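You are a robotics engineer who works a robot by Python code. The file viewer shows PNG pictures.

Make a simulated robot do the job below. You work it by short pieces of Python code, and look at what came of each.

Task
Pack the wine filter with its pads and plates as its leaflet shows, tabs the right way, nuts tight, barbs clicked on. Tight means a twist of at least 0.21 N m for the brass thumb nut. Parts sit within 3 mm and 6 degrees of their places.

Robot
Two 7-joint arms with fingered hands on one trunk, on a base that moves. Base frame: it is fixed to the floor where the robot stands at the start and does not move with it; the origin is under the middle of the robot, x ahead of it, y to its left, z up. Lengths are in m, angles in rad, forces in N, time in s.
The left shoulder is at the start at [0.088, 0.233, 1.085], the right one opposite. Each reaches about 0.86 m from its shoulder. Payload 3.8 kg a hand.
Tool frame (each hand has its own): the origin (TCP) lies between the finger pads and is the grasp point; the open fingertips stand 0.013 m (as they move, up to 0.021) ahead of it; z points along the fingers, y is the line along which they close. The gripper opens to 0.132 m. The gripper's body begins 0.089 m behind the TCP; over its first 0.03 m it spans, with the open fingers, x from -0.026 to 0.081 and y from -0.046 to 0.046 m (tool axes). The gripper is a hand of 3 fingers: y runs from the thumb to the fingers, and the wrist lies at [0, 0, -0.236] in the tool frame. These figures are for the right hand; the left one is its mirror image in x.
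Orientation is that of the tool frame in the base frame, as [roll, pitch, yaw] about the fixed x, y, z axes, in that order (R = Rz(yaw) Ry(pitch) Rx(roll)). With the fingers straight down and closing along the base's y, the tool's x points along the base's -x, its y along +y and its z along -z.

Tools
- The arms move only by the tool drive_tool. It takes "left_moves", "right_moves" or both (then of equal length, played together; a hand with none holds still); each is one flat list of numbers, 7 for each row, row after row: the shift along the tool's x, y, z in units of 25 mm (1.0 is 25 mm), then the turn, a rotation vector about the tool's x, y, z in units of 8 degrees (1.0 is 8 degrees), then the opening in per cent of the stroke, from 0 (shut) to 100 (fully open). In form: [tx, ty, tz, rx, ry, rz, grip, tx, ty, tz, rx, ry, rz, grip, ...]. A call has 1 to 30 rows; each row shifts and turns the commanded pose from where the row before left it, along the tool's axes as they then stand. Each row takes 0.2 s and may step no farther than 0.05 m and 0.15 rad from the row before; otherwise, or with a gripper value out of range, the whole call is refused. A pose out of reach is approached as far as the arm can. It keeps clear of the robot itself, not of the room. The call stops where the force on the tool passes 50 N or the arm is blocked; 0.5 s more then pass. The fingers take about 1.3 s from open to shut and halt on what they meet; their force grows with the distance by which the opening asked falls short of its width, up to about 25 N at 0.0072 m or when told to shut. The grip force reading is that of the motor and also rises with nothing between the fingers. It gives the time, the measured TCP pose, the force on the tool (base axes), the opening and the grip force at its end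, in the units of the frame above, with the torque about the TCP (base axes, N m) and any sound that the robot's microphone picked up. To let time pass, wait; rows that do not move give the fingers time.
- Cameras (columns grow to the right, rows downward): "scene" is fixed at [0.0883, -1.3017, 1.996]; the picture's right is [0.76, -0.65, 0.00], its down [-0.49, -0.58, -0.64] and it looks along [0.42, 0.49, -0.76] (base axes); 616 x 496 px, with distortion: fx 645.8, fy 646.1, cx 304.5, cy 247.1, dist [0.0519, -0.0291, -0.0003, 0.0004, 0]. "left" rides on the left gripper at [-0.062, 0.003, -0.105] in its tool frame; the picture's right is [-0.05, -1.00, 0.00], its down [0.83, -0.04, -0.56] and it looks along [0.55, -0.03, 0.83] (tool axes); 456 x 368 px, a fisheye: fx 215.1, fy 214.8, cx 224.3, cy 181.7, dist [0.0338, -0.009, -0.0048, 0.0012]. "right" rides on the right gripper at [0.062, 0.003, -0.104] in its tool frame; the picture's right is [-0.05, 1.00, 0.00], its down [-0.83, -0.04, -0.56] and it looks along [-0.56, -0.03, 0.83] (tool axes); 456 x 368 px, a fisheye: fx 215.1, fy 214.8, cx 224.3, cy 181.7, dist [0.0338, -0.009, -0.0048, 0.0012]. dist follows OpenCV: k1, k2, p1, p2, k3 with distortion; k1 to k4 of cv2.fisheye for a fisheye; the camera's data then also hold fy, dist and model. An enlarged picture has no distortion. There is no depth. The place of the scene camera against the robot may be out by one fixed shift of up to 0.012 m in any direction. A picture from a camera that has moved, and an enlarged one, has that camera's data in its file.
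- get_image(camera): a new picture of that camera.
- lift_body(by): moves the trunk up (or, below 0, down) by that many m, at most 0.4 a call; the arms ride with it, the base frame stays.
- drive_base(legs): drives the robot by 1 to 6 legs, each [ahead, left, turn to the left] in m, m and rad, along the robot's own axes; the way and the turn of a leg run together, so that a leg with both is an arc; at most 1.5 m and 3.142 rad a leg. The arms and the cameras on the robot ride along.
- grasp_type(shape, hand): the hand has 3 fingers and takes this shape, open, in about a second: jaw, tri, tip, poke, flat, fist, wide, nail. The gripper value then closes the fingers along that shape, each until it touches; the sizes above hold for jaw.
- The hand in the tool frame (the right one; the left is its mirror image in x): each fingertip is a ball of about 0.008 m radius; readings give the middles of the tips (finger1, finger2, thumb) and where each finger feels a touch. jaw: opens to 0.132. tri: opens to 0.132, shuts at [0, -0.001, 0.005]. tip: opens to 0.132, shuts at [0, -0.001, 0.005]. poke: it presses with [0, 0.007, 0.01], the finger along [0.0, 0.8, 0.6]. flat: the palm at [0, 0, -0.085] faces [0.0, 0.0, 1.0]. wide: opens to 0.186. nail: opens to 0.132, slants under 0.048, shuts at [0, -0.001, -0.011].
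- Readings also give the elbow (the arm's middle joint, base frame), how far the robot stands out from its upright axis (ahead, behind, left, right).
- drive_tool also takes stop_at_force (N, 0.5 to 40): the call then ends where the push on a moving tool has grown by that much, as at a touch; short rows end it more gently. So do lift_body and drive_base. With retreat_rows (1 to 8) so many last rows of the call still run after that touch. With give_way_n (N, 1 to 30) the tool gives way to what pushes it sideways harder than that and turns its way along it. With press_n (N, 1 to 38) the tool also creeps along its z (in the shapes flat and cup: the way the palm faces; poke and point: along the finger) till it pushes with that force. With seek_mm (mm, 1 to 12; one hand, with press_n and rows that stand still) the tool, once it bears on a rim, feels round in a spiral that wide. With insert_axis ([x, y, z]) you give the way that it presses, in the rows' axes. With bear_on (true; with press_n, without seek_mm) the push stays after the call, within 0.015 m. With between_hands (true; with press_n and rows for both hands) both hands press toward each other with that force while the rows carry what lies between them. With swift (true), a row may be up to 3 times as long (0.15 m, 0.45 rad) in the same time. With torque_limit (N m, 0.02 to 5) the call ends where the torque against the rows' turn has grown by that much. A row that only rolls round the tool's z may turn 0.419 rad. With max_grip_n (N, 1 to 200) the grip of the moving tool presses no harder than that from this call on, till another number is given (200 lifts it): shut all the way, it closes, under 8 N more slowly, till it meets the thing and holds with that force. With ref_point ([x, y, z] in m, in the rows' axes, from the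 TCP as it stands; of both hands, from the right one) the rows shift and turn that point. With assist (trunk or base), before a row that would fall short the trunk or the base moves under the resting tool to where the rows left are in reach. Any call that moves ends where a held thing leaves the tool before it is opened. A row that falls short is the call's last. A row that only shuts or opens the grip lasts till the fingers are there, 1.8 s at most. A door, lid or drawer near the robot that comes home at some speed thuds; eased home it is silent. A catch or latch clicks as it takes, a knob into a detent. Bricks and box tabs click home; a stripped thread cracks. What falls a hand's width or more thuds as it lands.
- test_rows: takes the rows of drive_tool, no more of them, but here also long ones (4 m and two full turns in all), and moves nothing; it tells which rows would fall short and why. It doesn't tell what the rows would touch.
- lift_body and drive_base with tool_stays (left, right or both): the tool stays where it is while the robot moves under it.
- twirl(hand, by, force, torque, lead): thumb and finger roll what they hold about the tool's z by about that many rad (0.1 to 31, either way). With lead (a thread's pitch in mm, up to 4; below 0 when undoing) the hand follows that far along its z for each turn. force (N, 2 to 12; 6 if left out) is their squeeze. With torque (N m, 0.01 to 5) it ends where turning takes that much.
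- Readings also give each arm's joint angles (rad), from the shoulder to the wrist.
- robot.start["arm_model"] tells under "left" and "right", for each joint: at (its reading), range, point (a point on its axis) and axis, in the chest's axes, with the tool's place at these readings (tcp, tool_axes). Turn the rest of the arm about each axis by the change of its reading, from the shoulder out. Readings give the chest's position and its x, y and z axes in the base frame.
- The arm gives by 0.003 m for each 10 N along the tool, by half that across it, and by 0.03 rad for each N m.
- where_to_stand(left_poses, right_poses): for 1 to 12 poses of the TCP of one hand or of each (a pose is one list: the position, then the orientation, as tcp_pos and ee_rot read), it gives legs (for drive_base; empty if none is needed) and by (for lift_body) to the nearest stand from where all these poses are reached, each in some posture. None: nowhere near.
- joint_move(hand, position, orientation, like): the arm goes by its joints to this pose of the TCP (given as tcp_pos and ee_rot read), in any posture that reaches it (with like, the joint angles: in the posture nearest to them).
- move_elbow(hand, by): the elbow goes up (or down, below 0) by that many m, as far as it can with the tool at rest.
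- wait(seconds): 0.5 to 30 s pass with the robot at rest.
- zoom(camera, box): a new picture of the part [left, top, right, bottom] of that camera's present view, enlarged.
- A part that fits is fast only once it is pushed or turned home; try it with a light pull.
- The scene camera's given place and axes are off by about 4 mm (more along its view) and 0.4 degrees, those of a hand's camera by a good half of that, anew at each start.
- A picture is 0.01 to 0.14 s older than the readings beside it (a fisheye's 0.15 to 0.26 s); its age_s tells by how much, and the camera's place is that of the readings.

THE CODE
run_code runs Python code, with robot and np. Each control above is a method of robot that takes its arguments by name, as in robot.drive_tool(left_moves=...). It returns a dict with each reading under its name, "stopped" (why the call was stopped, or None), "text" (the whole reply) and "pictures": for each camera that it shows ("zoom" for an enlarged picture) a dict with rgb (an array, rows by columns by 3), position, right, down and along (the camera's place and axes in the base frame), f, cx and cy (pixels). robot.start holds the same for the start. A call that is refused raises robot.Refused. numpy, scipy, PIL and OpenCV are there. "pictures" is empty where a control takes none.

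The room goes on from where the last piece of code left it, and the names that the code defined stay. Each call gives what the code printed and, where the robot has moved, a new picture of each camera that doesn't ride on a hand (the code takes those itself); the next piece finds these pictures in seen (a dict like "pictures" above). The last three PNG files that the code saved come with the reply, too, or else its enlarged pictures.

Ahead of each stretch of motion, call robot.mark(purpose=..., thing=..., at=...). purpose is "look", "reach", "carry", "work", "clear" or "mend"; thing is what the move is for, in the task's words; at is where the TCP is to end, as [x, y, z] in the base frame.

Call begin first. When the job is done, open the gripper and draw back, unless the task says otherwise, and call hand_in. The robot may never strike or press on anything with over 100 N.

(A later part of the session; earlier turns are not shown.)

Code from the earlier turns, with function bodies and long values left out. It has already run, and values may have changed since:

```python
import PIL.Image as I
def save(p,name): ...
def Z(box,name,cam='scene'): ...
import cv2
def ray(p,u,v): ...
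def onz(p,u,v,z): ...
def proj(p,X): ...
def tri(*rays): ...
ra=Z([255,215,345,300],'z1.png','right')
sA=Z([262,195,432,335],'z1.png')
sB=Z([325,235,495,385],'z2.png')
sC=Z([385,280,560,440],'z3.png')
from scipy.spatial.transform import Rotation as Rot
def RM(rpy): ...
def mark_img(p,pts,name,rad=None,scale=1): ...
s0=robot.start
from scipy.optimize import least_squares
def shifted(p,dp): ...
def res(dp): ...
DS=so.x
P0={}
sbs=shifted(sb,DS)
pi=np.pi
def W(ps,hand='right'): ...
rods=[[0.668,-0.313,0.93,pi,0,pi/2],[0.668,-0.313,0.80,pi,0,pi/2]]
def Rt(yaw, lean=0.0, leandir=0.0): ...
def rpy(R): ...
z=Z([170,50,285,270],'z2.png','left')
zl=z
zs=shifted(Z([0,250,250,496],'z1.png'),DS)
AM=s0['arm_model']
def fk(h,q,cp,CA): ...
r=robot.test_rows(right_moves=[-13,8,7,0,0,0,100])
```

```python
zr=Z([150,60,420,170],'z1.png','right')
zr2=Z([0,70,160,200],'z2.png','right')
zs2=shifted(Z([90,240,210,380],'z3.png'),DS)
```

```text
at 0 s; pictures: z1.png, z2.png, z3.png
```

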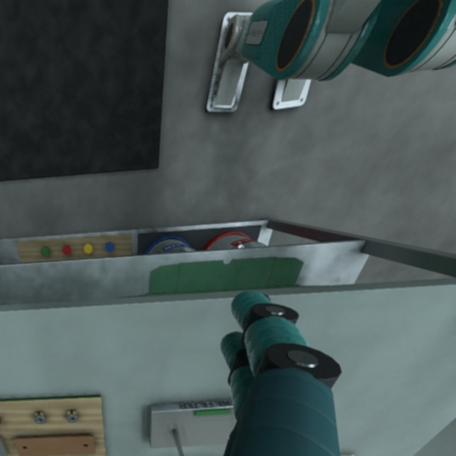

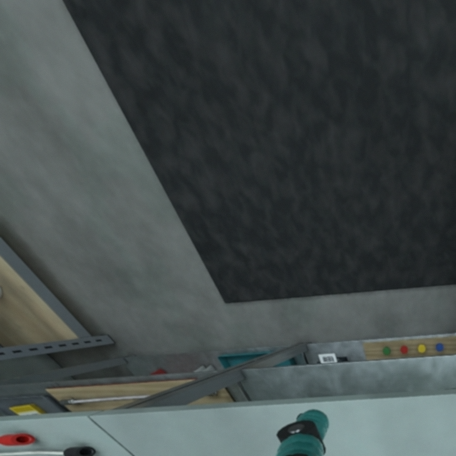

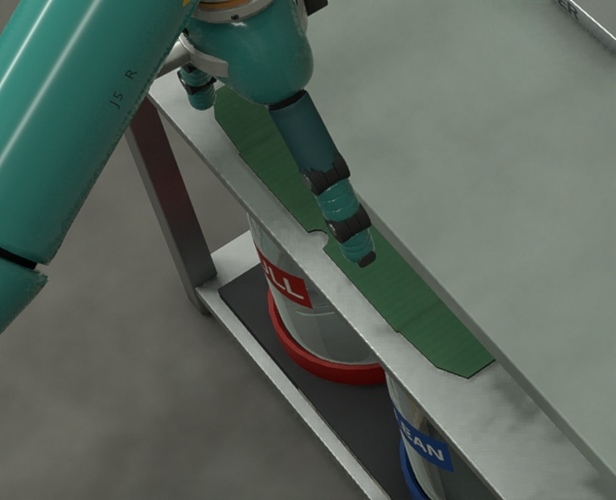

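```python
print('low shelf',tri(ray(zs2,197,290),ray(zr,268,220)))
print('up shelf',tri(ray(zs2,148,95),ray(zr,365,241)))
print('blue disc',tri(ray(zs,486,359),ray(zr,110,246)))
print('edge',onz(zr,10,308,0.765),onz(zr,440,283,0.765),onz(zr2,10,418,0.765),onz(zr2,440,397,0.765))
def rows_between(p0,R0,wps):
    out=[];p=np.array(p0,float);R=R0
    for (p1,R1,g) in wps:
        t=R.T@(np.array(p1)-p)/0.025
        rv=Rot.from_matrix(R.T@R1).as_rotvec()/np.radians(8)
        out+= [float(x) for x in (*t,*rv,g)]
        p=np.array(p1,float);R=R1
    return out
def Rz(a): return Rot.from_euler('z',a).as_matrix()
def to_now(stand,p,R):
    bx,by,psi=stand
    return Rz(-psi)@(np.array(p)-[bx,by,0]),Rz(-psi)@R
def T(stand,seq):
    wps=[]
    for p,yaw in seq:
        q,R=to_now(stand,p,RM([pi,0,yaw])); wps.append((q,R,100))
    r=robot.test_rows(right_moves=rows_between(s0['right_tcp_pos'],RM(s0['right_ee_rot']),wps))
    return r['text'].split('\n')[0][:420]
RODC=np.array([0.668,-0.313,0.0])
up=np.array([0,0,1.])
for stand in ((0.25,-0.55,0.0),(0.19,-0.6,0.7),(0.19,-0.62,1.0),(0.21,-0.68,1.3)):
    print(stand)
    for k in ('brownA','bluA','whB','yelC','redC'):
        yaw=-pi/2+0.02 if k in('redA','bluA') else pi/2+0.02
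        c=P0[k][0]+up*0.0
        seq=[(c+up*0.08,yaw),(c,yaw),(c+up*0.08,yaw),((c+RODC)/2*[1,1,0]+up*0.92,pi if yaw<0 else yaw),(RODC+up*0.92,pi/2+0.06),(RODC+up*0.80,pi/2+0.06)]
        print('  ',k,T(stand,seq))
```

```text
low shelf (array([ 0.4451,  0.2256, -0.0851]), [np.float64(0.0024591469954097127), np.float64(0.0024591469954095228)])
up shelf (array([ 0.2834, -0.506 ,  1.0851]), [np.float64(0.0025984354908045746), np.float64(0.0025984354908045572)])
blue disc (array([ 0.4901, -0.4548,  0.0491]), [np.float64(0.0008571959111191121), np.float64(0.0008571959111191035)])
edge [ 0.4202 -0.6237  0.765 ] [ 0.4131 -0.0537  0.765 ] [ 0.4287 -1.2582  0.765 ] [ 0.4262 -0.4846  0.765 ]
(0.25, -0.55, 0.0)
   brownA right hand would fall short: row 1, 2, 3, 4, 5, 6 (row 1: joint 2 at its end (1 is at the shoulder); short by 0.114 m and 0.367 rad; another posture of the arm reaches the last pose; with assist the robot looks for a place from which the rows are in reach)
   bluA right hand would fall short: row 1, 2, 3, 4, 5, 6 (row 1: joint 2 at its end (1 is at the shoulder); short by 0.262 m and 0.716 rad; another posture of the arm reaches the last pose; with assist the robot looks for a place from which the rows are in reach)
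   whB right hand would fall short: row 1, 2, 3, 4, 5, 6 (row 1: joint 2 at its end (1 is at the shoulder); short by 0.167 m and 0.541 rad; another posture of the arm reaches the last pose; with assist the robot looks for a place from which the rows are in reach)
   yelC right hand would fall short: row 1, 2, 3, 4, 5, 6 (row 1: joint 2 at its end (1 is at the shoulder); short by 0.129 m and 0.489 rad; another posture of the arm reaches the last pose; with assist the robot looks for a place from which the rows are in reach)
   redC right hand would fall short: row 4, 5, 6 (row 4: joint 2 at its end (1 is at the shoulder); short by 0.074 m and 0.0 rad; another posture of the arm reaches the last pose; with assist the robot looks for a place from which the rows are in reach)
(0.19, -0.6, 0.7)
   brownA right hand would fall short: row 5, 6 (row 5: joint 2 at its end (1 is at the shoulder); short by 0.118 m and 0.052 rad; another posture of the arm reaches the last pose; with assist the robot looks for a place from which the rows are in reach)
   bluA right hand would fall short: row 2, 5, 6 (row 2: joint 1, 2 at its end (1 is at the shoulder); short by 0.019 m and 0.0 rad; another posture of the arm reaches the last pose; with assist the robot looks for a place from which the rows are in reach)
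   whB right hand would fall short: row 5, 6 (row 5: joint 2 at its end (1 is at the shoulder); short by 0.143 m and 0.035 rad; another posture of the arm reaches the last pose; with assist the robot looks for a place from which the rows are in reach)
   yelC right hand would fall short: row 5, 6 (row 5: joint 2 at its end (1 is at the shoulder); short by 0.128 m and 0.017 rad; another posture of the arm reaches the last pose; with assist the robot looks for a place from which the rows are in reach)
   redC right hand would fall short: row 5, 6 (row 5: joint 2 at its end (1 is at the shoulder); short by 0.115 m and 0.017 rad; another posture of the arm reaches the last pose; with assist the robot looks for a place from which the rows are in reach)
(0.19, -0.62, 1.0)
   brownA right hand would fall short: row 6 (row 6: joint 1, 2 at its end (1 is at the shoulder); short by 0.006 m and 0.0 rad; another posture of the arm reaches the last pose; with assist the robot looks for a place from which the rows are in reach)
   bluA right hand would fall short: row 6 (row 6: joint 1, 2 at its end (1 is at the shoulder); short by 0.011 m and 0.0 rad; another posture of the arm reaches the last pose; with assist the robot looks for a place from which the rows are in reach)
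   whB right hand would fall short: row 6 (row 6: joint 1, 2 at its end (1 is at the shoulder); short by 0.006 m and 0.0 rad; another posture of the arm reaches the last pose; with assist the robot looks for a place from which the rows are in reach)
   yelC right hand would fall short: row 6 (row 6: joint 1, 2 at its end (1 is at the shoulder); short by 0.01 m and 0.0 rad; another posture of the arm reaches the last pose; with assist the robot looks for a place from which the rows are in reach)
   redC right hand would fall short: row 6 (row 6: joint 1, 2 at its end (1 is at the shoulder); short by 0.01 m and 0.0 rad; another posture of the arm reaches the last pose; with assist the robot looks for a place from which the rows are in reach)
(0.21, -0.68, 1.3)
   brownA every row is in reach
   bluA every row is in reach
   whB every row is in reach
   yelC every row is in reach
   redC every row is in reach
at 0 s; pictures: scene
```

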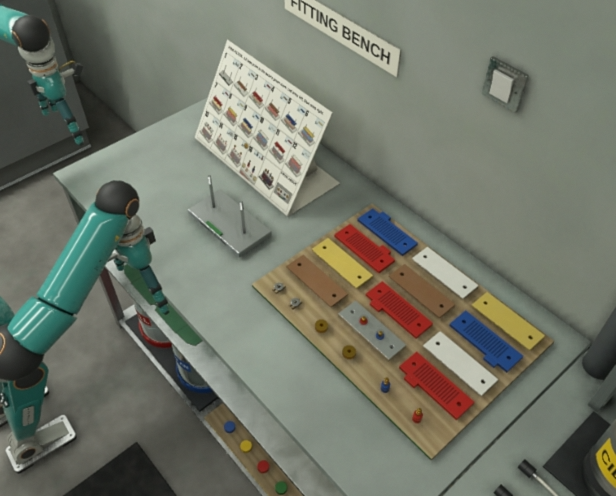

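```python
zl2=Z([120,110,320,340],'z1.png','left')
zr3=Z([230,0,456,90],'z2.png','right')
zs3=shifted(Z([0,300,110,496],'z3.png'),DS)
for zz in (0.42,0.55,0.7,0.8):
    print(zz,[onz(zl,*uv,zz) for uv in ((290,258),(135,258),(290,385),(125,385),(262,231))])
```

```text
0.42 [array([ 0.0944, -0.1665,  0.42  ]), array([0.0771, 0.1545, 0.42  ]), array([-0.2883, -0.2251,  0.42  ]), array([-0.3113,  0.2063,  0.42  ]), array([ 0.1531, -0.1015,  0.42  ])]
0.55 [array([ 0.1694, -0.1357,  0.55  ]), array([0.1553, 0.126 , 0.55  ]), array([-0.1427, -0.1835,  0.55  ]), array([-0.1615,  0.1683,  0.55  ]), array([ 0.2173, -0.0827,  0.55  ])]
0.7 [array([ 0.2559, -0.1003,  0.7   ]), array([0.2455, 0.0932, 0.7   ]), array([ 0.0253, -0.1356,  0.7   ]), array([0.0114, 0.1244, 0.7   ]), array([ 0.2913, -0.0611,  0.7   ])]
0.8 [array([ 0.3135, -0.0766,  0.8   ]), array([0.3056, 0.0713, 0.8   ]), array([ 0.1373, -0.1036,  0.8   ]), array([0.1267, 0.0952, 0.8   ]), array([ 0.3406, -0.0467,  0.8   ])]
at 0 s; pictures: z1.png, z2.png, z3.png
```

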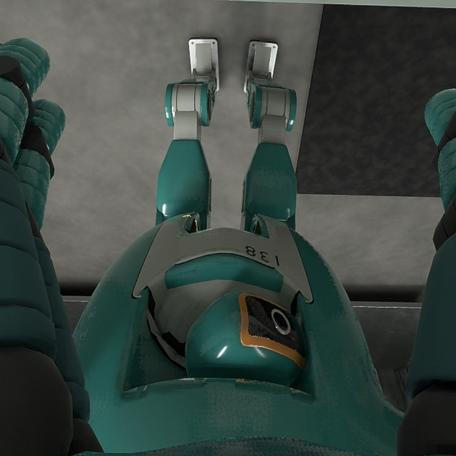

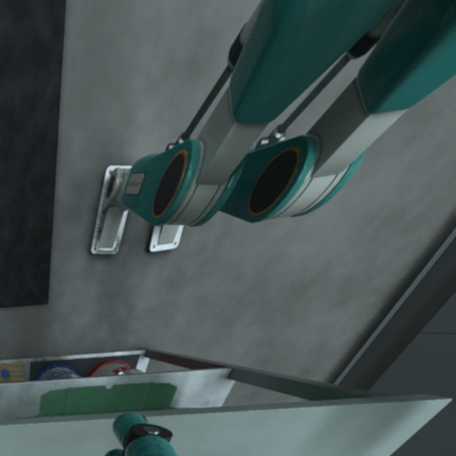

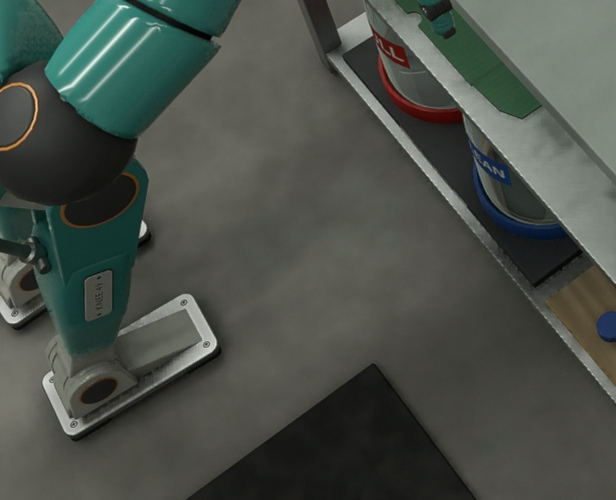

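```python
order=['brownA','redB','brownB','bluC','yelA','redC','yelC','bluA','whC','redA','whB','top']
def evalstand(stand,keys):
    bad=[]
    for k in keys:
        yaw=-pi/2+0.02 if k in('redA','bluA') else pi/2+0.02
        c=P0[k][0]
        mid=((c+RODC)/2*[1,1,0]+up*0.92,pi if yaw<0 else yaw)
        seq=[(P0['brownA'][0]+up*0.12,pi/2),(RODC+up*0.92,pi/2+0.06),mid,(c+up*0.08,yaw),(c-up*0.005,yaw),(c+up*0.08,yaw),mid,(RODC+up*0.92,pi/2+0.06),(RODC+up*0.80,pi/2+0.06)]
        t=T(stand,seq)
        if 'every' not in t: bad.append((k,t[28:130]))
    return bad
for stand in ((0.18,-0.68,1.3),(0.18,-0.72,1.3),(0.19,-0.72,1.4),(0.19,-0.76,1.45),(0.20,-0.74,1.5),(0.18,-0.76,1.5)):
    print(stand)
    for b in evalstand(stand,['brownA','top','redC','redA','bluA','whB','yelC']): print('   ',b)
```

```text
(0.18, -0.68, 1.3)
(0.18, -0.72, 1.3)
(0.19, -0.72, 1.4)
(0.19, -0.76, 1.45)
(0.2, -0.74, 1.5)
(0.18, -0.76, 1.5)
at 0 s; pictures: scene
```

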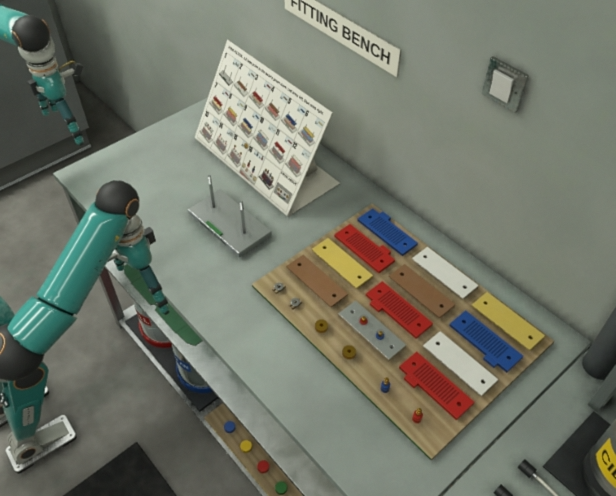

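```python
sAs,sBs,sCs=[shifted(p,DS) for p in (sA,sB,sC)]
SM={'w1':onz(sAs,63,326,0.78),'w2':onz(sAs,123,381,0.78),'n1':onz(sAs,217,464,0.785),'n2':onz(sBs,105,387,0.785),'bb':onz(sCs,36,342,0.772),'br':onz(sCs,136,436,0.772)}
print(SM)
def evalsmall(stand,yaw):
    bad=[]
    for k,c in SM.items():
        seq=[(P0['brownA'][0]+up*0.12,pi/2),(RODC+up*0.92,yaw),(c+up*0.08,yaw),(c-up*0.005,yaw),(c+up*0.08,yaw),(RODC+[0,0.062,0.92],yaw),(RODC+[0,0.062,0.86],yaw)]
        t=T(stand,seq)
        if 'every' not in t: bad.append((k,t[28:130]))
    return bad
for stand in ((0.16,-0.70,1.3),(0.15,-0.72,1.4),(0.17,-0.72,1.4),(0.16,-0.74,1.5)):
    print(stand)
    for b in evalstand(stand,['bluA','whB','yelC']): print('   ',b)
    for yaw in (pi/2,pi):
        for b in evalsmall(stand,yaw): print('   ',round(yaw,2),b)
```

```text
{'w1': array([ 0.6333, -0.5601,  0.78  ]), 'w2': array([ 0.6353, -0.62  ,  0.78  ]), 'n1': array([ 0.6375, -0.7099,  0.785 ]), 'n2': array([ 0.6389, -0.7994,  0.785 ]), 'bb': array([ 0.64  , -0.9109,  0.772 ]), 'br': array([ 0.642, -1.001,  0.772])}
(0.16, -0.7, 1.3)
    1.57 ('n1', ' row 3, 4, 5, 6 (row 3: joint 1, 4 at its end (1 is at the shoulder); short by 0.052 m and 0.0 rad; an')
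    1.57 ('n2', ' row 3, 6 (row 3: joint 1, 4 at its end (1 is at the shoulder); short by 0.111 m and 0.0 rad; another ')
    3.14 ('n1', ' row 3, 4, 5, 6 (row 3: joint 1, 4 at its end (1 is at the shoulder); short by 0.046 m and 0.0 rad; an')
    3.14 ('n2', ' row 3, 6 (row 3: joint 1, 4 at its end (1 is at the shoulder); short by 0.11 m and 0.0 rad; another p')
(0.15, -0.72, 1.4)
    ('yelC', ' row 4, 5, 6 (row 4: the arm is stretched; short by 0.009 m and 0.0 rad; another posture of the arm re')
    1.57 ('n1', ' row 3, 5 (row 3: joint 1, 4 at its end (1 is at the shoulder); short by 0.011 m and 0.0 rad; another ')
    3.14 ('n1', ' row 3, 4, 5 (row 3: joint 1, 4 at its end (1 is at the shoulder); short by 0.012 m and 0.0 rad; anoth')
(0.17, -0.72, 1.4)
    1.57 ('w2', ' row 3, 4, 5 (row 3: joint 1, 4 at its end (1 is at the shoulder); short by 0.012 m and 0.0 rad; anoth')
    1.57 ('n1', ' row 3, 4, 5, 6 (row 3: joint 1, 4 at its end (1 is at the shoulder); short by 0.084 m and 0.0 rad; an')
    1.57 ('n2', ' row 3, 4, 5, 6 (row 3: joint 1, 4 at its end (1 is at the shoulder); short by 0.158 m and 0.0 rad; an')
    1.57 ('bb', ' row 3, 6 (row 3: joint 1, 4 at its end (1 is at the shoulder); short by 0.255 m and 0.0 rad; another ')
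    1.57 ('br', ' row 3, 6 (row 3: joint 1, 4 at its end (1 is at the shoulder); short by 0.322 m and 0.0 rad; another ')
    3.14 ('w2', ' row 3, 4, 5 (row 3: joint 1, 4 at its end (1 is at the shoulder); short by 0.01 m and 0.0 rad; anothe')
    3.14 ('n1', ' row 3, 4, 5, 6 (row 3: joint 1, 4 at its end (1 is at the shoulder); short by 0.078 m and 0.0 rad; an')
    3.14 ('n2', ' row 3, 4, 5, 6 (row 3: joint 1, 4 at its end (1 is at the shoulder); short by 0.147 m and 0.0 rad; an')
    3.14 ('bb', ' row 3, 6 (row 3: joint 1, 4 at its end (1 is at the shoulder); short by 0.252 m and 0.0 rad; another ')
    3.14 ('br', ' row 3, 6 (row 3: joint 1, 4 at its end (1 is at the shoulder); short by 0.324 m and 0.0 rad; another ')
(0.16, -0.74, 1.5)
    ('yelC', ' row 4, 5, 6 (row 4: the arm is stretched; short by 0.003 m and 0.0 rad; another posture of the arm re')
    1.57 ('n1', ' row 3, 4, 5, 6 (row 3: joint 1, 4 at its end (1 is at the shoulder); short by 0.053 m and 0.0 rad; an')
    1.57 ('n2', ' row 3, 6 (row 3: joint 1, 4 at its end (1 is at the shoulder); short by 0.098 m and 0.0 rad; another ')
    3.14 ('n1', ' row 3, 4, 5, 6 (row 3: joint 1, 4 at its end (1 is at the shoulder); short by 0.056 m and 0.0 rad; an')
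    3.14 ('n2', ' row 3, 6 (row 3: joint 1, 4 at its end (1 is at the shoulder); short by 0.111 m and 0.0 rad; another ')
at 0 s; pictures: scene
```

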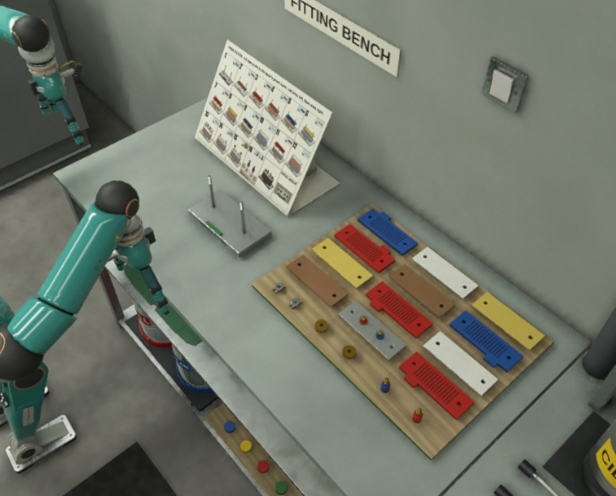

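```python
robot.mark(purpose='reach',thing='first brown pad',at=[0.715,-0.603,0.785])
S=robot.drive_base(legs=[[0,0,1.325]])
print(S['stopped'],S['robot x, y, heading'],S['right_tcp_pos'])
bx,by,psi=S['robot x, y, heading']
if S['stopped'] is None:
    d=Rz(-psi)@np.array([0.178-bx,-0.70-by,0])
    print(d)
    S=robot.drive_base(legs=[[float(d[0]),float(d[1]),0.0]])
print(S['text'])
```

```text
None [-0.002, -0.0048, 1.322] [0.5714, 0.211, 0.971]
[-0.6295 -0.3456  0.    ]
clock: 11.4
left_tcp_pos: [0.264, -0.143, 1.0204]
left_ee_rot: [3.141, -0.001, -1.816]
left_contact_force: [0.7, 0.8, 0.3]
left_moment: [0.0, -0.02, -0.01]
left_finger_gap: 0.132
left_grasp_force: 0.0
left_shape: jaw
left_fingertips: [[-0.0116, 0.074, 0.0042], [0.0122, 0.074, 0.0048], [-0.0005, -0.0757, 0.0043]]
left_joint angles: [2.182, 0.71, -1.044, 1.684, -1.307, 1.862, -0.044]
left_elbow: [-0.019, -0.1149, 1.1665]
right_tcp_pos: [0.7238, -0.3532, 0.9711]
right_ee_rot: [-3.141, 0.0, -1.814]
right_contact_force: [0.2, -0.5, -0.4]
right_moment: [-0.02, 0.06, -0.03]
right_finger_gap: 0.1319
right_grasp_force: 0.1
right_shape: jaw
right_fingertips: [[0.0123, 0.0739, 0.0044], [-0.0119, 0.0732, 0.0059], [-0.0006, -0.0749, 0.0038]]
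right_joint angles: [-0.002, 1.566, 0.934, 1.894, 1.723, -2.011, -1.218]
right_elbow: [0.7251, -0.6228, 1.0771]
trunk travel left (down, up): [-0.375, 0.107]
robot x, y, heading: [0.1567, -0.5692, 1.326]
stands out: [0.527, 0.28, 0.341, 0.625]
chest position: [0.1649, -0.5265, 1.0739]
chest axes: [[0.2156, 0.8664, -0.4503], [-0.9704, 0.2415, 0.0], [0.1088, 0.437, 0.8929]]
stops so far: 1
stopped in leg 1: the robot was blocked (the scanner: something stands in the base's way); the commanded pose is now the measured one
at 11 s; pictures: scene
```

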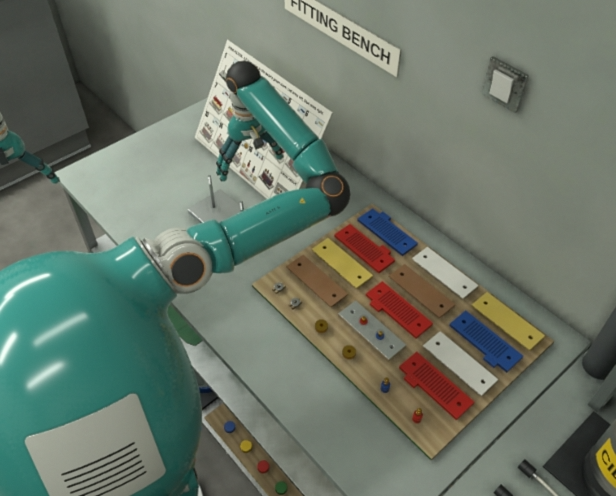

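```python
r=robot.get_image(camera='right'); pr=r['pictures']['right']; save(pr,'r.png')
print({k:v for k,v in pr.items() if k!='rgb'})
for X in ([0.665,-0.251,0.894],[0.6726,-0.3735,0.894],[0.665,-0.251,0.784],[0.6726,-0.3735,0.784]): print(proj(pr,X))
z1=Z([130,60,270,240],'z1.png','right')
r=robot.get_image(camera='left'); save(r['pictures']['left'],'l.png')
```

```text
{'position': array([ 0.7055, -0.4127,  1.0762]), 'right': array([-0.9566,  0.2913, -0.0011]), 'down': array([0.2415, 0.7952, 0.5561]), 'along': array([ 0.1628,  0.5317, -0.8312]), 'f': 215.1, 'cx': 224.3, 'cy': 181.7, 'fy': 214.8, 'dist': array([ 0.0338, -0.009 , -0.0048,  0.0012]), 'model': 'fisheye', 'age_s': 0.174}
[301.2496 197.336 ]
[275.6805  88.7095]
[280.3332 153.3432]
[257.3182  75.4175]
at 11 s; pictures: r.png, z1.png, l.png
```

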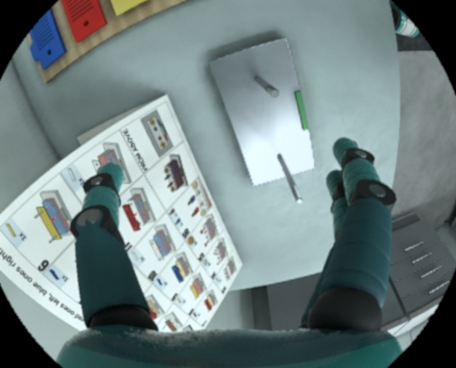

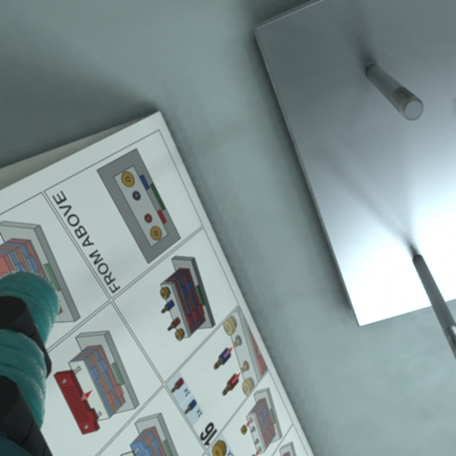

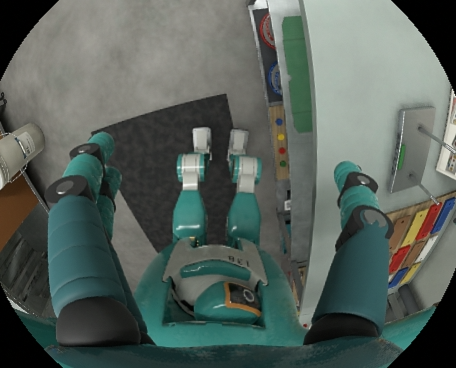

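```python
rodR1=Z([240,55,300,115],'z1.png','right')
rodR2=Z([260,145,325,210],'z2.png','right')
rodL=Z([395,115,456,210],'z3.png','left')
for p in (rodR1,rodR2,rodL): print({k:v for k,v in p.items() if k in('f','cx','cy','position')})
```

```text
{'position': array([ 0.7055, -0.4127,  1.0762]), 'f': 1230.5, 'cx': -72.3, 'cy': 850.2}
{'position': array([ 0.7055, -0.4127,  1.0762]), 'f': 1343.8, 'cx': -225.0, 'cy': 256.7}
{'position': array([ 0.2756, -0.0795,  1.125 ]), 'f': 518.1, 'cx': -515.1, 'cy': 311.4}
at 11 s; pictures: z1.png, z2.png, z3.png
```

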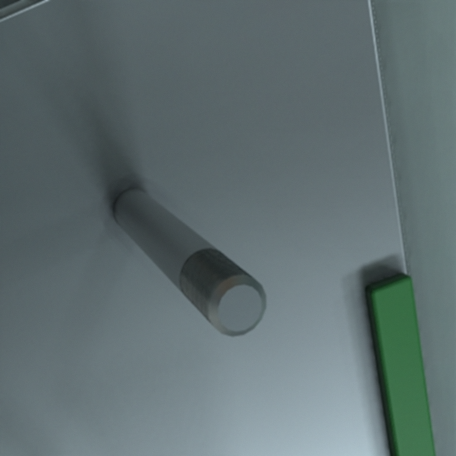

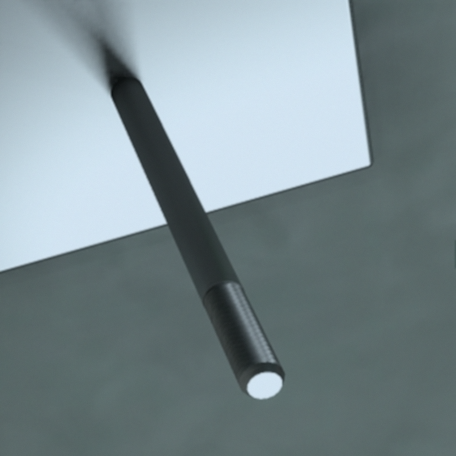

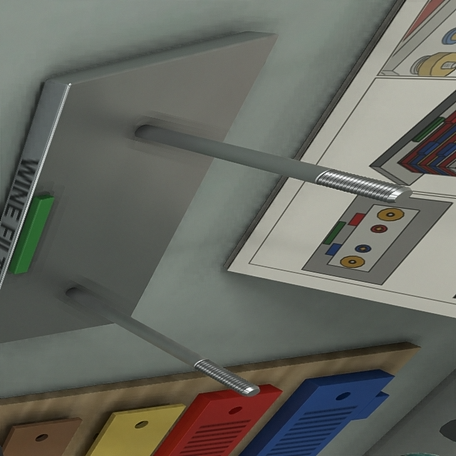

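```python
obsRod={'Rt':[(rodR1,240,308),(rodL,254,391),(sbs,366,192),(ra,206,377)],'Rb':[(rodR1,131,206),(rodL,73,291),(sbs,383,357),(ra,141,166)],
'Lt':[(rodR2,264.5,385.5),(rodL,404,194),(sbs,198,56)],'Lb':[(rodR2,126,91),(rodL,143,130),(sbs,223,222)]}
for k,o in obsRod.items():
    X,e=tri(*[ray(*a) for a in o]); X2,e2=tri(*[ray(*a) for a in o[:2]]); print(k,X,np.array(e),X2,np.array(e2))
# single-view solution with vertical rods 0.1235 apart
def f(x):
    r=[]
    A=np.array([x[0],x[1],0]);B=A+0.1236*np.array([np.cos(x[2]),np.sin(x[2]),0])
    for k,X in (('Rt',A+up*x[3]),('Rb',A+up*x[4]),('Lt',B+up*x[3]),('Lb',B+up*x[4])):
        p,u,v=obsRod[k][0]; r+=list(proj(p,X)-[u,v])
    return r
so=least_squares(f,[0.672,-0.373,1.63,0.894,0.784]);print(so.x,so.fun)
for stand in ((0.157,-0.66,1.326),(0.157,-0.70,1.326),(0.157,-0.74,1.326),(0.157,-0.78,1.326)):
    print(stand)
    for b in evalstand(stand,['brownA','top','redC','redA','bluA','whB','yelC']): print('   ',b)
```

```text
Rt [ 0.6752 -0.3707  0.8953] [0.0013 0.0051 0.0036 0.0017] [ 0.676  -0.3694  0.8995] [0.0018 0.0018]
Rb [ 0.6749 -0.3709  0.7835] [0.0014 0.0051 0.0046 0.0004] [ 0.6755 -0.3692  0.7881] [0.002 0.002]
Lt [ 0.6683 -0.247   0.8957] [0.0005 0.0048 0.0044] [ 0.6694 -0.2463  0.8979] [0.0025 0.0025]
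Lb [ 0.6682 -0.2473  0.7832] [0.0008 0.0049 0.0048] [ 0.6691 -0.2465  0.7863] [0.0022 0.0022]
[ 0.674  -0.3698  1.6228  0.8948  0.7825] [ 0.8129 -0.8031 -1.2632  1.2543  0.4698 -0.2611 -0.6579  0.3585]
(0.157, -0.66, 1.326)
    ('yelC', ' row 4, 5, 6 (row 4: the arm is stretched; short by 0.023 m and 0.0 rad; another posture of the arm re')
(0.157, -0.7, 1.326)
    ('yelC', ' row 5 (row 5: the arm is stretched; short by 0.022 m and 0.0 rad; another posture of the arm reaches ')
(0.157, -0.74, 1.326)
(0.157, -0.78, 1.326)
at 11 s; pictures: scene
```

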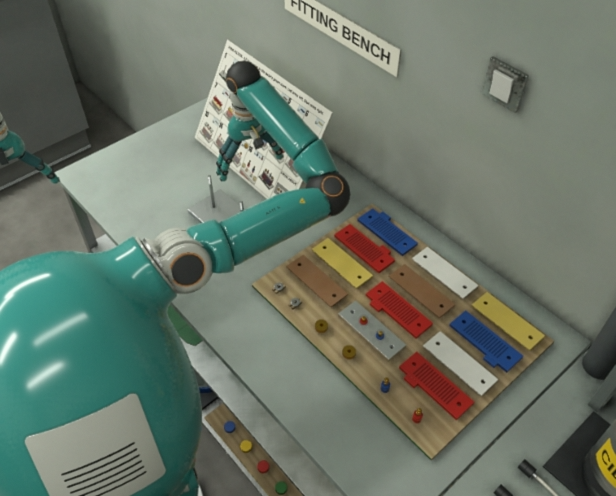

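```python
bx,by,psi=S['robot x, y, heading']
d=Rz(-psi)@np.array([0.157-bx,-0.76-by,0])
robot.mark(purpose='reach',thing='first brown pad',at=[0.715,-0.603,0.785])
S=robot.drive_base(legs=[[float(d[0]),float(d[1]),0.0]])
print(S['text'])
r=robot.get_image(camera='right'); pr=r['pictures']['right']; save(pr,'r.png')
r=robot.get_image(camera='left'); save(r['pictures']['left'],'l.png')
```

```text
clock: 13.3
left_tcp_pos: [0.2644, -0.335, 1.0205]
left_ee_rot: [3.141, -0.001, -1.814]
left_contact_force: [0.1, 0.1, -0.1]
left_moment: [0.03, -0.01, 0.01]
left_finger_gap: 0.132
left_grasp_force: 0.1
left_shape: jaw
left_fingertips: [[-0.0116, 0.074, 0.0042], [0.0122, 0.074, 0.0048], [-0.0005, -0.0757, 0.0043]]
left_joint angles: [2.182, 0.71, -1.044, 1.684, -1.307, 1.862, -0.044]
left_elbow: [-0.0173, -0.3069, 1.1641]
right_tcp_pos: [0.724, -0.5456, 0.9724]
right_ee_rot: [-3.141, 0.002, -1.814]
right_contact_force: [0.1, -0.3, -0.3]
right_moment: [-0.02, -0.02, 0.04]
right_finger_gap: 0.1319
right_grasp_force: 0.0
right_shape: jaw
right_fingertips: [[0.0123, 0.0739, 0.0044], [-0.0119, 0.0732, 0.0059], [-0.0006, -0.0749, 0.0038]]
right_joint angles: [-0.002, 1.566, 0.934, 1.894, 1.723, -2.011, -1.218]
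right_elbow: [0.7241, -0.816, 1.0766]
trunk travel left (down, up): [-0.375, 0.107]
robot x, y, heading: [0.1534, -0.761, 1.329]
stands out: [0.526, 0.28, 0.341, 0.625]
chest position: [0.1654, -0.7201, 1.074]
chest axes: [[0.2149, 0.8668, -0.4499], [-0.9706, 0.2407, 0.0001], [0.1084, 0.4366, 0.8931]]
stops so far: 1
at 13 s; pictures: scene, r.png, l.png
```

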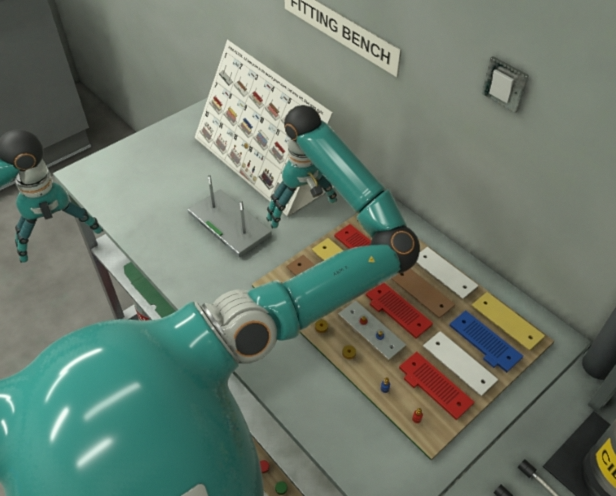

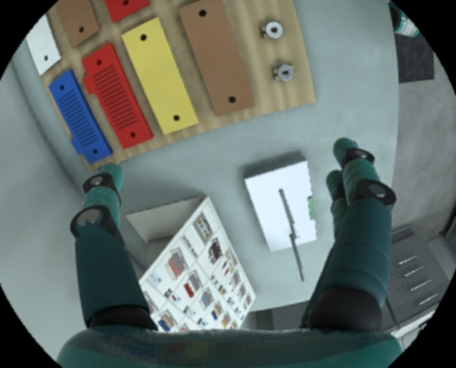

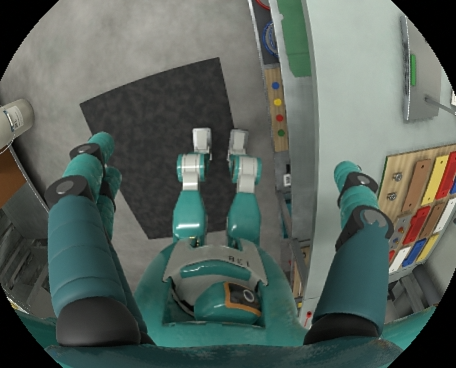

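```python
HE=np.zeros(6)   # hand-eye correction of the right camera, in its own axes
def axes(p): 
    M=np.array([p['right'],p['down'],p['along']],float).T
    U,_,Vt=np.linalg.svd(M); return U@Vt
def corr(p,he=None):
    he=HE if he is None else he
    C=axes(p); q=dict(p); q['position']=np.array(p['position'])+C@he[:3]
    C2=C@Rot.from_rotvec(he[3:]).as_matrix(); q['right'],q['down'],q['along']=C2.T
    return q
def grab(cam='right'):
    return robot.get_image(camera=cam)['pictures'][cam]
def zoom_at(full,X,half,cam='right'):
    u,v=proj(full,X); Hh,Ww=full['rgb'].shape[:2]
    b=[max(0,u-half),max(0,v-half),min(Ww,u+half),min(Hh,v+half)]
    return robot.zoom(camera=cam,box=[int(round(x)) for x in b])['pictures']['zoom']
def projN(p,X):
    c=(np.asarray(X,float)-np.array(p['position']))@axes(p)
    if p.get('model')=='fisheye':
        K=np.array([[p['f'],0,p['cx']],[0,p['fy'],p['cy']],[0,0,1.]])
        return cv2.fisheye.distortPoints((c[:,:2]/c[:,2:])[None],K,np.array(p['dist'],float))[0]
    return np.c_[p['cx']+p['f']*c[:,0]/c[:,2],p['cy']+p.get('fy',p['f'])*c[:,1]/c[:,2]]
def ortho(p,c,half,res,ex=np.array([0,-1.,0]),ey=np.array([-1.,0,0])):
    # top view: picture right = -y, picture down = -x (as seen from the bench's front)
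    hx,hy=(half,half) if np.isscalar(half) else half
    nx=int(round(2*hx/res))+1;ny=int(round(2*hy/res))+1
    a,b=np.meshgrid((np.arange(nx)-(nx-1)/2)*res,(np.arange(ny)-(ny-1)/2)*res)
    X=np.array(c)+a.reshape(-1,1)*ex+b.reshape(-1,1)*ey
    uv=projN(p,X).astype('float32').reshape(ny,nx,2)
    return cv2.remap(np.asarray(p['rgb']).astype('uint8'),uv[...,0],uv[...,1],cv2.INTER_CUBIC)
def sample(p,X):
    uv=projN(p,X.reshape(-1,3)).astype('float32').reshape(*X.shape[:-1],2)
    return cv2.remap(np.asarray(p['rgb']).astype('float32'),uv[...,0],uv[...,1],cv2.INTER_LINEAR)
def fit_circle(p,c,r0,search=0.006,ex=np.array([1.,0,0]),ey=np.array([0,1.,0]),rtol=0.0008,sign=0):
    # finds a circular edge of radius about r0 near c in the plane (ex,ey); returns centre, radius, rms, share of good edge points
    c=np.array(c,float); res=0.0001; half=search+r0+0.002
    im=cv2.GaussianBlur(ortho(p,c,half,res,ex,ey).astype('float32'),(0,0),1.5)
    gx=cv2.Sobel(im,cv2.CV_32F,1,0);gy=cv2.Sobel(im,cv2.CV_32F,0,1)
    n=im.shape[0];m=(n-1)//2;k=int(search/res);acc=np.zeros((2*k+1,2*k+1))
    for t in np.linspace(0,2*pi,72,endpoint=False):
        g=gx*np.cos(t)+gy*np.sin(t)
        g=np.linalg.norm(g,axis=2) if sign==0 else np.maximum(sign*g.sum(2),0)
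        g=cv2.GaussianBlur(np.sqrt(g),(0,0),2)
        dx=int(round(r0/res*np.cos(t)));dy=int(round(r0/res*np.sin(t)))
        acc+=g[m+dy-k:m+dy+k+1,m+dx-k:m+dx+k+1]
    j,i=np.unravel_index(acc.argmax(),acc.shape); c=c+(i-k)*res*ex+(j-k)*res*ey
    r=r0
    for it in range(2):
        th=np.linspace(0,2*pi,90,endpoint=False); rr=np.arange(r-rtol,r+rtol,0.00002)
        D=np.cos(th)[:,None]*ex+np.sin(th)[:,None]*ey
        V=sample(p,c+D[:,None,:]*rr[None,:,None]); V=cv2.GaussianBlur(V,(0,0),sigmaX=4,sigmaY=0.7)
        G=np.gradient(V,axis=1); G=np.linalg.norm(G,axis=2) if sign==0 else sign*G.sum(2)
        re=rr[G.argmax(1)]; x=re*np.cos(th);y=re*np.sin(th)
        so=least_squares(lambda q:np.hypot(x-q[0],y-q[1])-q[2],[0,0,r],loss='cauchy',f_scale=0.0001)
        c=c+so.x[0]*ex+so.x[1]*ey; r=so.x[2]; rtol=min(rtol,0.0005)
    return c,r,float(np.median(np.abs(so.fun))),float((np.abs(so.fun)<0.0002).mean())
def draw_circ(p,c,r,half=0.012,res=0.0001,ex=np.array([0,-1.,0]),ey=np.array([-1.,0,0])):
    im=np.ascontiguousarray(ortho(p,c,half,res,ex,ey)); m=(im.shape[0]-1)/2
    for t in np.linspace(0,2*pi,24,endpoint=False):
        cv2.circle(im,(int(round(m+r/res*np.cos(t))),int(round(m+r/res*np.sin(t)))),1,(255,0,255),-1)
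    return im
def tile(ims,name,cols=4):
    h=max(i.shape[0] for i in ims);w=max(i.shape[1] for i in ims);rows=(len(ims)+cols-1)//cols
    o=np.zeros((rows*h,min(cols,len(ims))*w,3),'uint8')
    for n,i in enumerate(ims): o[n//cols*h:n//cols*h+i.shape[0],n%cols*w:n%cols*w+i.shape[1]]=i
    I.fromarray(o).save(name)
HS=0.1236
def holes_of(k):
    c,a=P0[k]; d=np.array([np.cos(a),np.sin(a),0])*HS/2; return c+d,c-d
OBS=[]  # (name, picture data, u, v, pose id)
def add_obs(name,p,X,pid): 
    u,v=projN(corr(p),np.array([X]))[0]; OBS.append((name,{k:w for k,w in p.items() if k!='rgb'},u,v,pid))
full=grab(); ims=[]
for k in ('brownA','yelA','redA','bluA'):
    for s,X in zip('lr',holes_of(k)):
        z=zoom_at(full,X,30); c,r,e,g=fit_circle(corr(z),X,0.0052,0.008,sign=1); print(k,s,c,round(r,5),round(e,5),g); ims.append(draw_circ(corr(z),c,r)); add_obs(k+s,z,c,'A')
tile(ims,'z1.png')
z=zoom_at(full,P0['brownA'][0],70); I.fromarray(ortho(z,P0['brownA'][0],(0.1,0.06),0.00025)).save('z2.png')
zrod=zoom_at(full,[0.671,-0.31,0.86],50); save(zrod,'z3.png')
```

```text
brownA l [ 0.7132 -0.5411  0.78  ] 0.00506 4e-05 1.0
brownA r [ 0.7152 -0.6656  0.78  ] 0.00504 2e-05 0.9333333333333333
yelA l [ 0.7964 -0.5397  0.78  ] 0.00506 2e-05 0.9777777777777777
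yelA r [ 0.7984 -0.6641  0.78  ] 0.00501 2e-05 0.9888888888888889
redA l [ 0.8725 -0.5388  0.78  ] 0.0048 6e-05 0.9333333333333333
redA r [ 0.8744 -0.6624  0.78  ] 0.00477 4e-05 0.9888888888888889
bluA l [ 0.955  -0.5376  0.78  ] 0.00475 3e-05 1.0
bluA r [ 0.9567 -0.6609  0.78  ] 0.00472 7e-05 0.9777777777777777
at 13 s; pictures: z1.png, z2.png, z3.png
```

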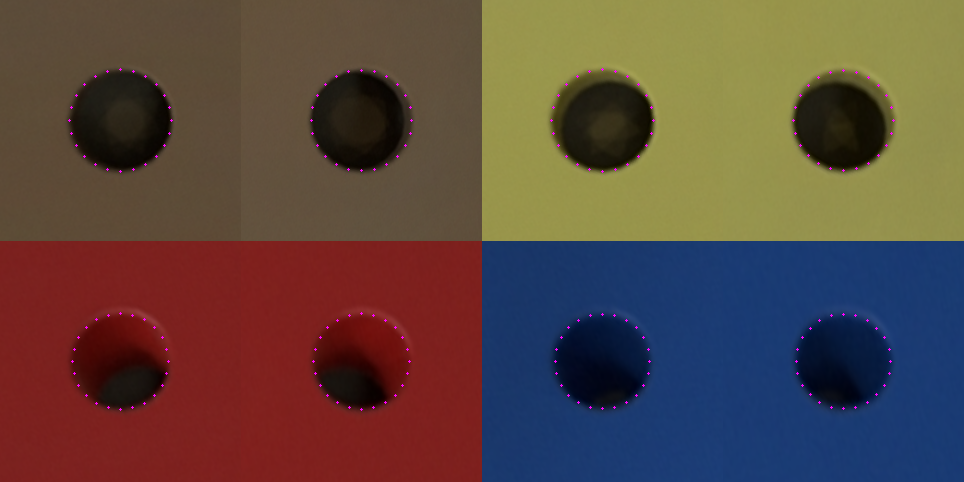

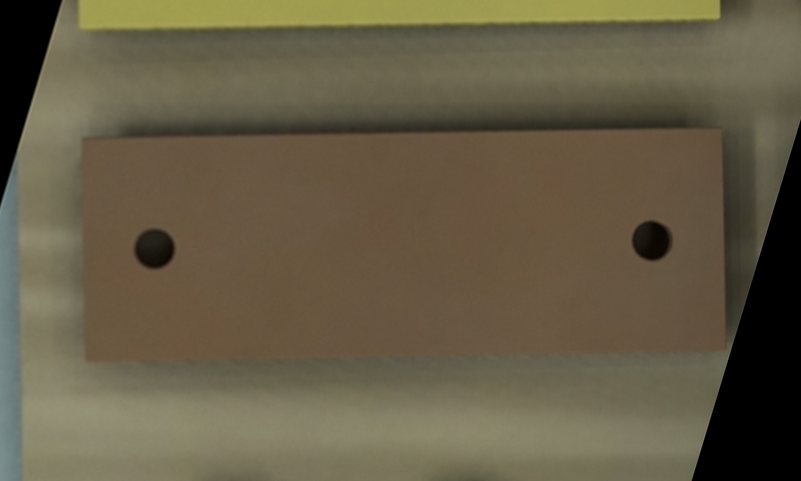

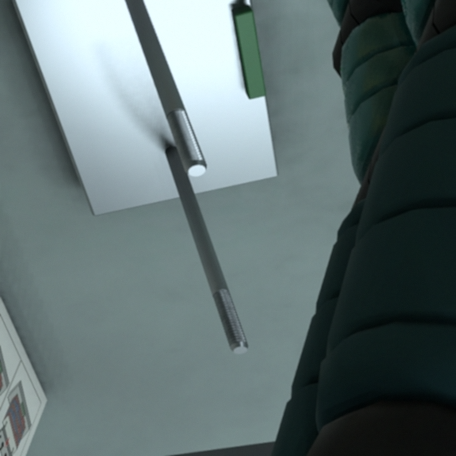

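```python
from scipy.spatial.transform import Slerp
HS=0.124
CMD={'p':np.array([0.724,-0.5456,0.9718]),'R':RM([pi,0.0005,-1.814]),'g':100.0}
def RD(yaw): return RM([pi,0,yaw])
def show(S):
    print('t',S['clock'],'stop',S['stopped'],'| tcp',np.array(S['right_tcp_pos']),'err mm',np.round((np.array(S['right_tcp_pos'])-CMD['p'])*1000,1),'rot err',np.round(Rot.from_matrix(RM(S['right_ee_rot'])@CMD['R'].T).as_rotvec(),4),
      '| F',S['right_contact_force'],'M',S['right_moment'],'gap',S['right_finger_gap'],'gf',S['right_grasp_force'])
    print('   q',S['right_joint angles'],'elbow',S['right_elbow'],'tips',S['right_fingertips'],'chest',S['chest position'])
    std=('clock','left_','right_tcp','right_ee','right_contact','right_moment','right_finger','right_grasp','right_shape','right_joint','right_elbow','trunk','robot x','stands out','chest','stops so far')
    for l in S['text'].split('\n'):
        if not l.startswith(std): print('   >',l)
def run(wps,**kw):
    global S
    rows=rows_between(CMD['p'],CMD['R'],wps)
    S=robot.drive_tool(right_moves=rows,**kw)
    if S['stopped'] is None and not any(k in kw for k in('press_n','give_way_n','seek_mm')):
        CMD['p'],CMD['R'],CMD['g']=np.array(wps[-1][0],float),wps[-1][1],wps[-1][2]
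    else:
        CMD['p'],CMD['R'],CMD['g']=np.array(S['right_tcp_pos']),RM(S['right_ee_rot']),wps[-1][2]
    show(S); return S
def test(wps):
    return robot.test_rows(right_moves=rows_between(CMD['p'],CMD['R'],wps))['text']
def yaw_of(R): return np.arctan2(R[1,0],R[0,0])
def path(ctrl,R1=None,g1=None,dyaw=None,vmax=0.045,wmax=0.14,rwin=(0,1),gwin=(0,0.8),nmin=2,p0=None,R0=None,g0=None):
    # smooth path: a rounded polyline through ctrl, eased at both ends; turn and grip change on the way
    p0=CMD['p'] if p0 is None else p0; R0=CMD['R'] if R0 is None else R0; g0=CMD['g'] if g0 is None else g0
    R1=R0 if R1 is None else R1; g1=g0 if g1 is None else g1
    P=np.array([p0]+[np.array(c,float) for c in ctrl])
    for it in range(3 if len(P)>2 else 0):
        Q=[P[0]]
        for i in range(1,len(P)-1):
            for j in (i-1,i+1):
                d=P[j]-P[i];L=np.linalg.norm(d)
                f=min(0.5 if j in(0,len(P)-1) and it==0 else 0.27,0.05/max(L,1e-9))
                Q.append(P[i]+d*f)
        P=np.array(Q+[P[-1]])
    s=np.r_[0,np.cumsum(np.linalg.norm(np.diff(P,axis=0),axis=1))];L=max(s[-1],1e-9)
    if dyaw is None: dyaw=(yaw_of(R1)-yaw_of(R0)+pi)%(2*pi)-pi
    rest=Rot.from_matrix((Rz(dyaw)@R0).T@R1).as_rotvec()
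    for n in range(nmin,200):
        w=np.ones(n)
        if n>=3: w[0]=0.55;w[-1]=0.4
        if n>=6: w[0]=0.4;w[1]=0.8;w[-2]=0.65;w[-1]=0.3
        u=np.cumsum(w)/w.sum(); out=[]
        for x in u:
            p=np.array([np.interp(x*L,s,P[:,i]) for i in range(3)])
            a=np.clip((x-rwin[0])/(rwin[1]-rwin[0]),0,1); b=np.clip((x-gwin[0])/(gwin[1]-gwin[0]),0,1)
            out.append((p,Rz(dyaw*a)@R0@Rot.from_rotvec(rest*a).as_matrix(),float(g0+(g1-g0)*b)))
        rows=np.array(rows_between(p0,R0,out)).reshape(-1,7)
        if np.linalg.norm(rows[:,:3],axis=1).max()*0.025<=vmax and np.linalg.norm(rows[:,3:6],axis=1).max()*np.radians(8)<=wmax: return out
def G(w): return float(np.clip(w/0.132*100,0,100))
c=np.array([0.7142,-0.6033,0.781])
wp=path([c+up*0.055],RD(-pi/2+0.016),G(0.074))
print(len(wp),test(wp))
robot.mark(purpose='reach',thing='first brown pad',at=[0.714,-0.603,0.79])
run(wp)
full=grab(); save(full,'r.png')
```

```text
5 every row is in reach
right fingertips at the last pose, as now bent (base frame): [[0.641, -0.615, 0.831], [0.64, -0.591, 0.831], [0.789, -0.601, 0.832]]
t 14.8 stop None | tcp [ 0.7141 -0.6016  0.8346] err mm [-0.1  1.7 -1.4] rot err [-0.0019 -0.0056  0.0008] | F [-0.8, 0.3, -0.3] M [-0.05, 0.0, 0.0] gap 0.0795 gf 0.1
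   q [-0.375, 1.325, 0.885, 2.136, 1.515, -1.679, -1.541] elbow [0.6957, -0.9019, 1.041] tips [[0.0116, 0.0446, 0.0051], [-0.0123, 0.0442, 0.0054], [-0.0006, -0.0476, 0.0051]] chest [0.1656, -0.7207, 1.0764]
   > right joints allow a turn about the tool's z of: [4.538, -1.396]
at 15 s; pictures: scene, r.png
```

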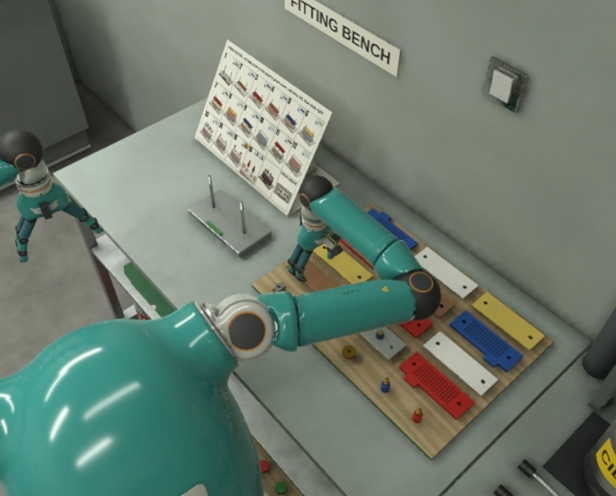

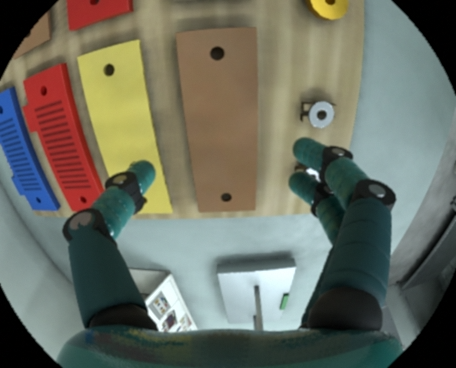

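```python
def meas_holes(k,pid,z0,full=None,r0=None,search=0.005,half=30,guess=None):
    full=grab() if full is None else full
    r0=r0 or (0.005 if k[:2] in('br','ye','wh') else 0.0048)
    out=[];ims=[]
    for s,X in zip('lr',guess if guess is not None else holes_of(k)):
        X=np.array([X[0],X[1],z0]); z=zoom_at(full,X,half)
        c,r,e,g=fit_circle(corr(z),X,r0,search,sign=(0 if k=='top' else 1)); out.append((c,r,e,g,z)); ims.append(draw_circ(corr(z),c,r))
        if pid: add_obs(k+s,z,c,pid)
    return out,ims
def solve_plate(out):
    # level plate with holes HS apart: height from the spacing
    rs=[ray(corr(o[4]),*projN(corr(o[4]),o[0][None])[0]) for o in out]
    at=lambda z:[o+d*(z-o[2])/d[2] for o,d in rs]
    z0=out[0][0][2]; A,B=at(z0); h=rs[0][0][2]-z0; z=rs[0][0][2]-h*HS/np.linalg.norm(A-B); A,B=at(z)
    return (A+B)/2,np.arctan2((A-B)[1],(A-B)[0])
allims=[]
for k in ('brownA','yelA','redA'):
    out,ims=meas_holes(k,'B',0.781 if k!='redA' else 0.779,full); allims+=ims
    print(k,[(o[0],round(o[1],5),round(o[3],2)) for o in out],solve_plate(out))
tile(allims,'z1.png')
def tri_obs(name):
    return tri(*[ray(corr(p),u,v) for n,p,u,v,_ in OBS if n==name])
for k in ('brownAl','brownAr','yelAl','yelAr','redAl','redAr'): print(k,tri_obs(k))
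z=zoom_at(full,[0.84,-0.60,0.78],70); save(z,'z2.png'); zB1=z
z=zoom_at(full,[0.68,-0.54,0.77],60); save(z,'z3.png'); zB2=z
```

```text
brownA [(array([ 0.7139, -0.5392,  0.781 ]), np.float64(0.00516), 1.0), (array([ 0.7164, -0.6637,  0.781 ]), np.float64(0.00501), 1.0)] (array([ 0.7152, -0.6017,  0.7816]), np.float64(1.5904614535185506))
yelA [(array([ 0.7973, -0.5379,  0.781 ]), np.float64(0.00527), 0.69), (array([ 0.7993, -0.6622,  0.781 ]), np.float64(0.00501), 0.98)] (array([ 0.7981, -0.6002,  0.7813]), np.float64(1.5865922110761357))
redA [(array([ 0.8738, -0.5369,  0.779 ]), np.float64(0.00477), 0.8), (array([ 0.8758, -0.6607,  0.779 ]), np.float64(0.00473), 0.91)] (array([ 0.8751, -0.5987,  0.7787]), np.float64(1.5869665650274483))
brownAl (array([ 0.7135, -0.5421,  0.7847]), [np.float64(0.00042670418787701904), np.float64(0.00042670418787706376)])
brownAr (array([ 0.7155, -0.6637,  0.7893]), [np.float64(0.0006106676327071415), np.float64(0.000610667632707194)])
yelAl (array([ 0.7952, -0.5407,  0.7846]), [np.float64(0.00017975192710746967), np.float64(0.0001797519271074869)])
yelAr (array([ 0.7959, -0.6624,  0.7874]), [np.float64(0.0002318175249484127), np.float64(0.0002318175249483415)])
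redAl (array([ 0.8714, -0.5391,  0.7816]), [np.float64(0.0002221130406176225), np.float64(0.00022211304061785423)])
redAr (array([ 0.8725, -0.6613,  0.7827]), [np.float64(0.0006225923599534643), np.float64(0.0006225923599533979)])
at 15 s; pictures: z1.png, z2.png, z3.png
```

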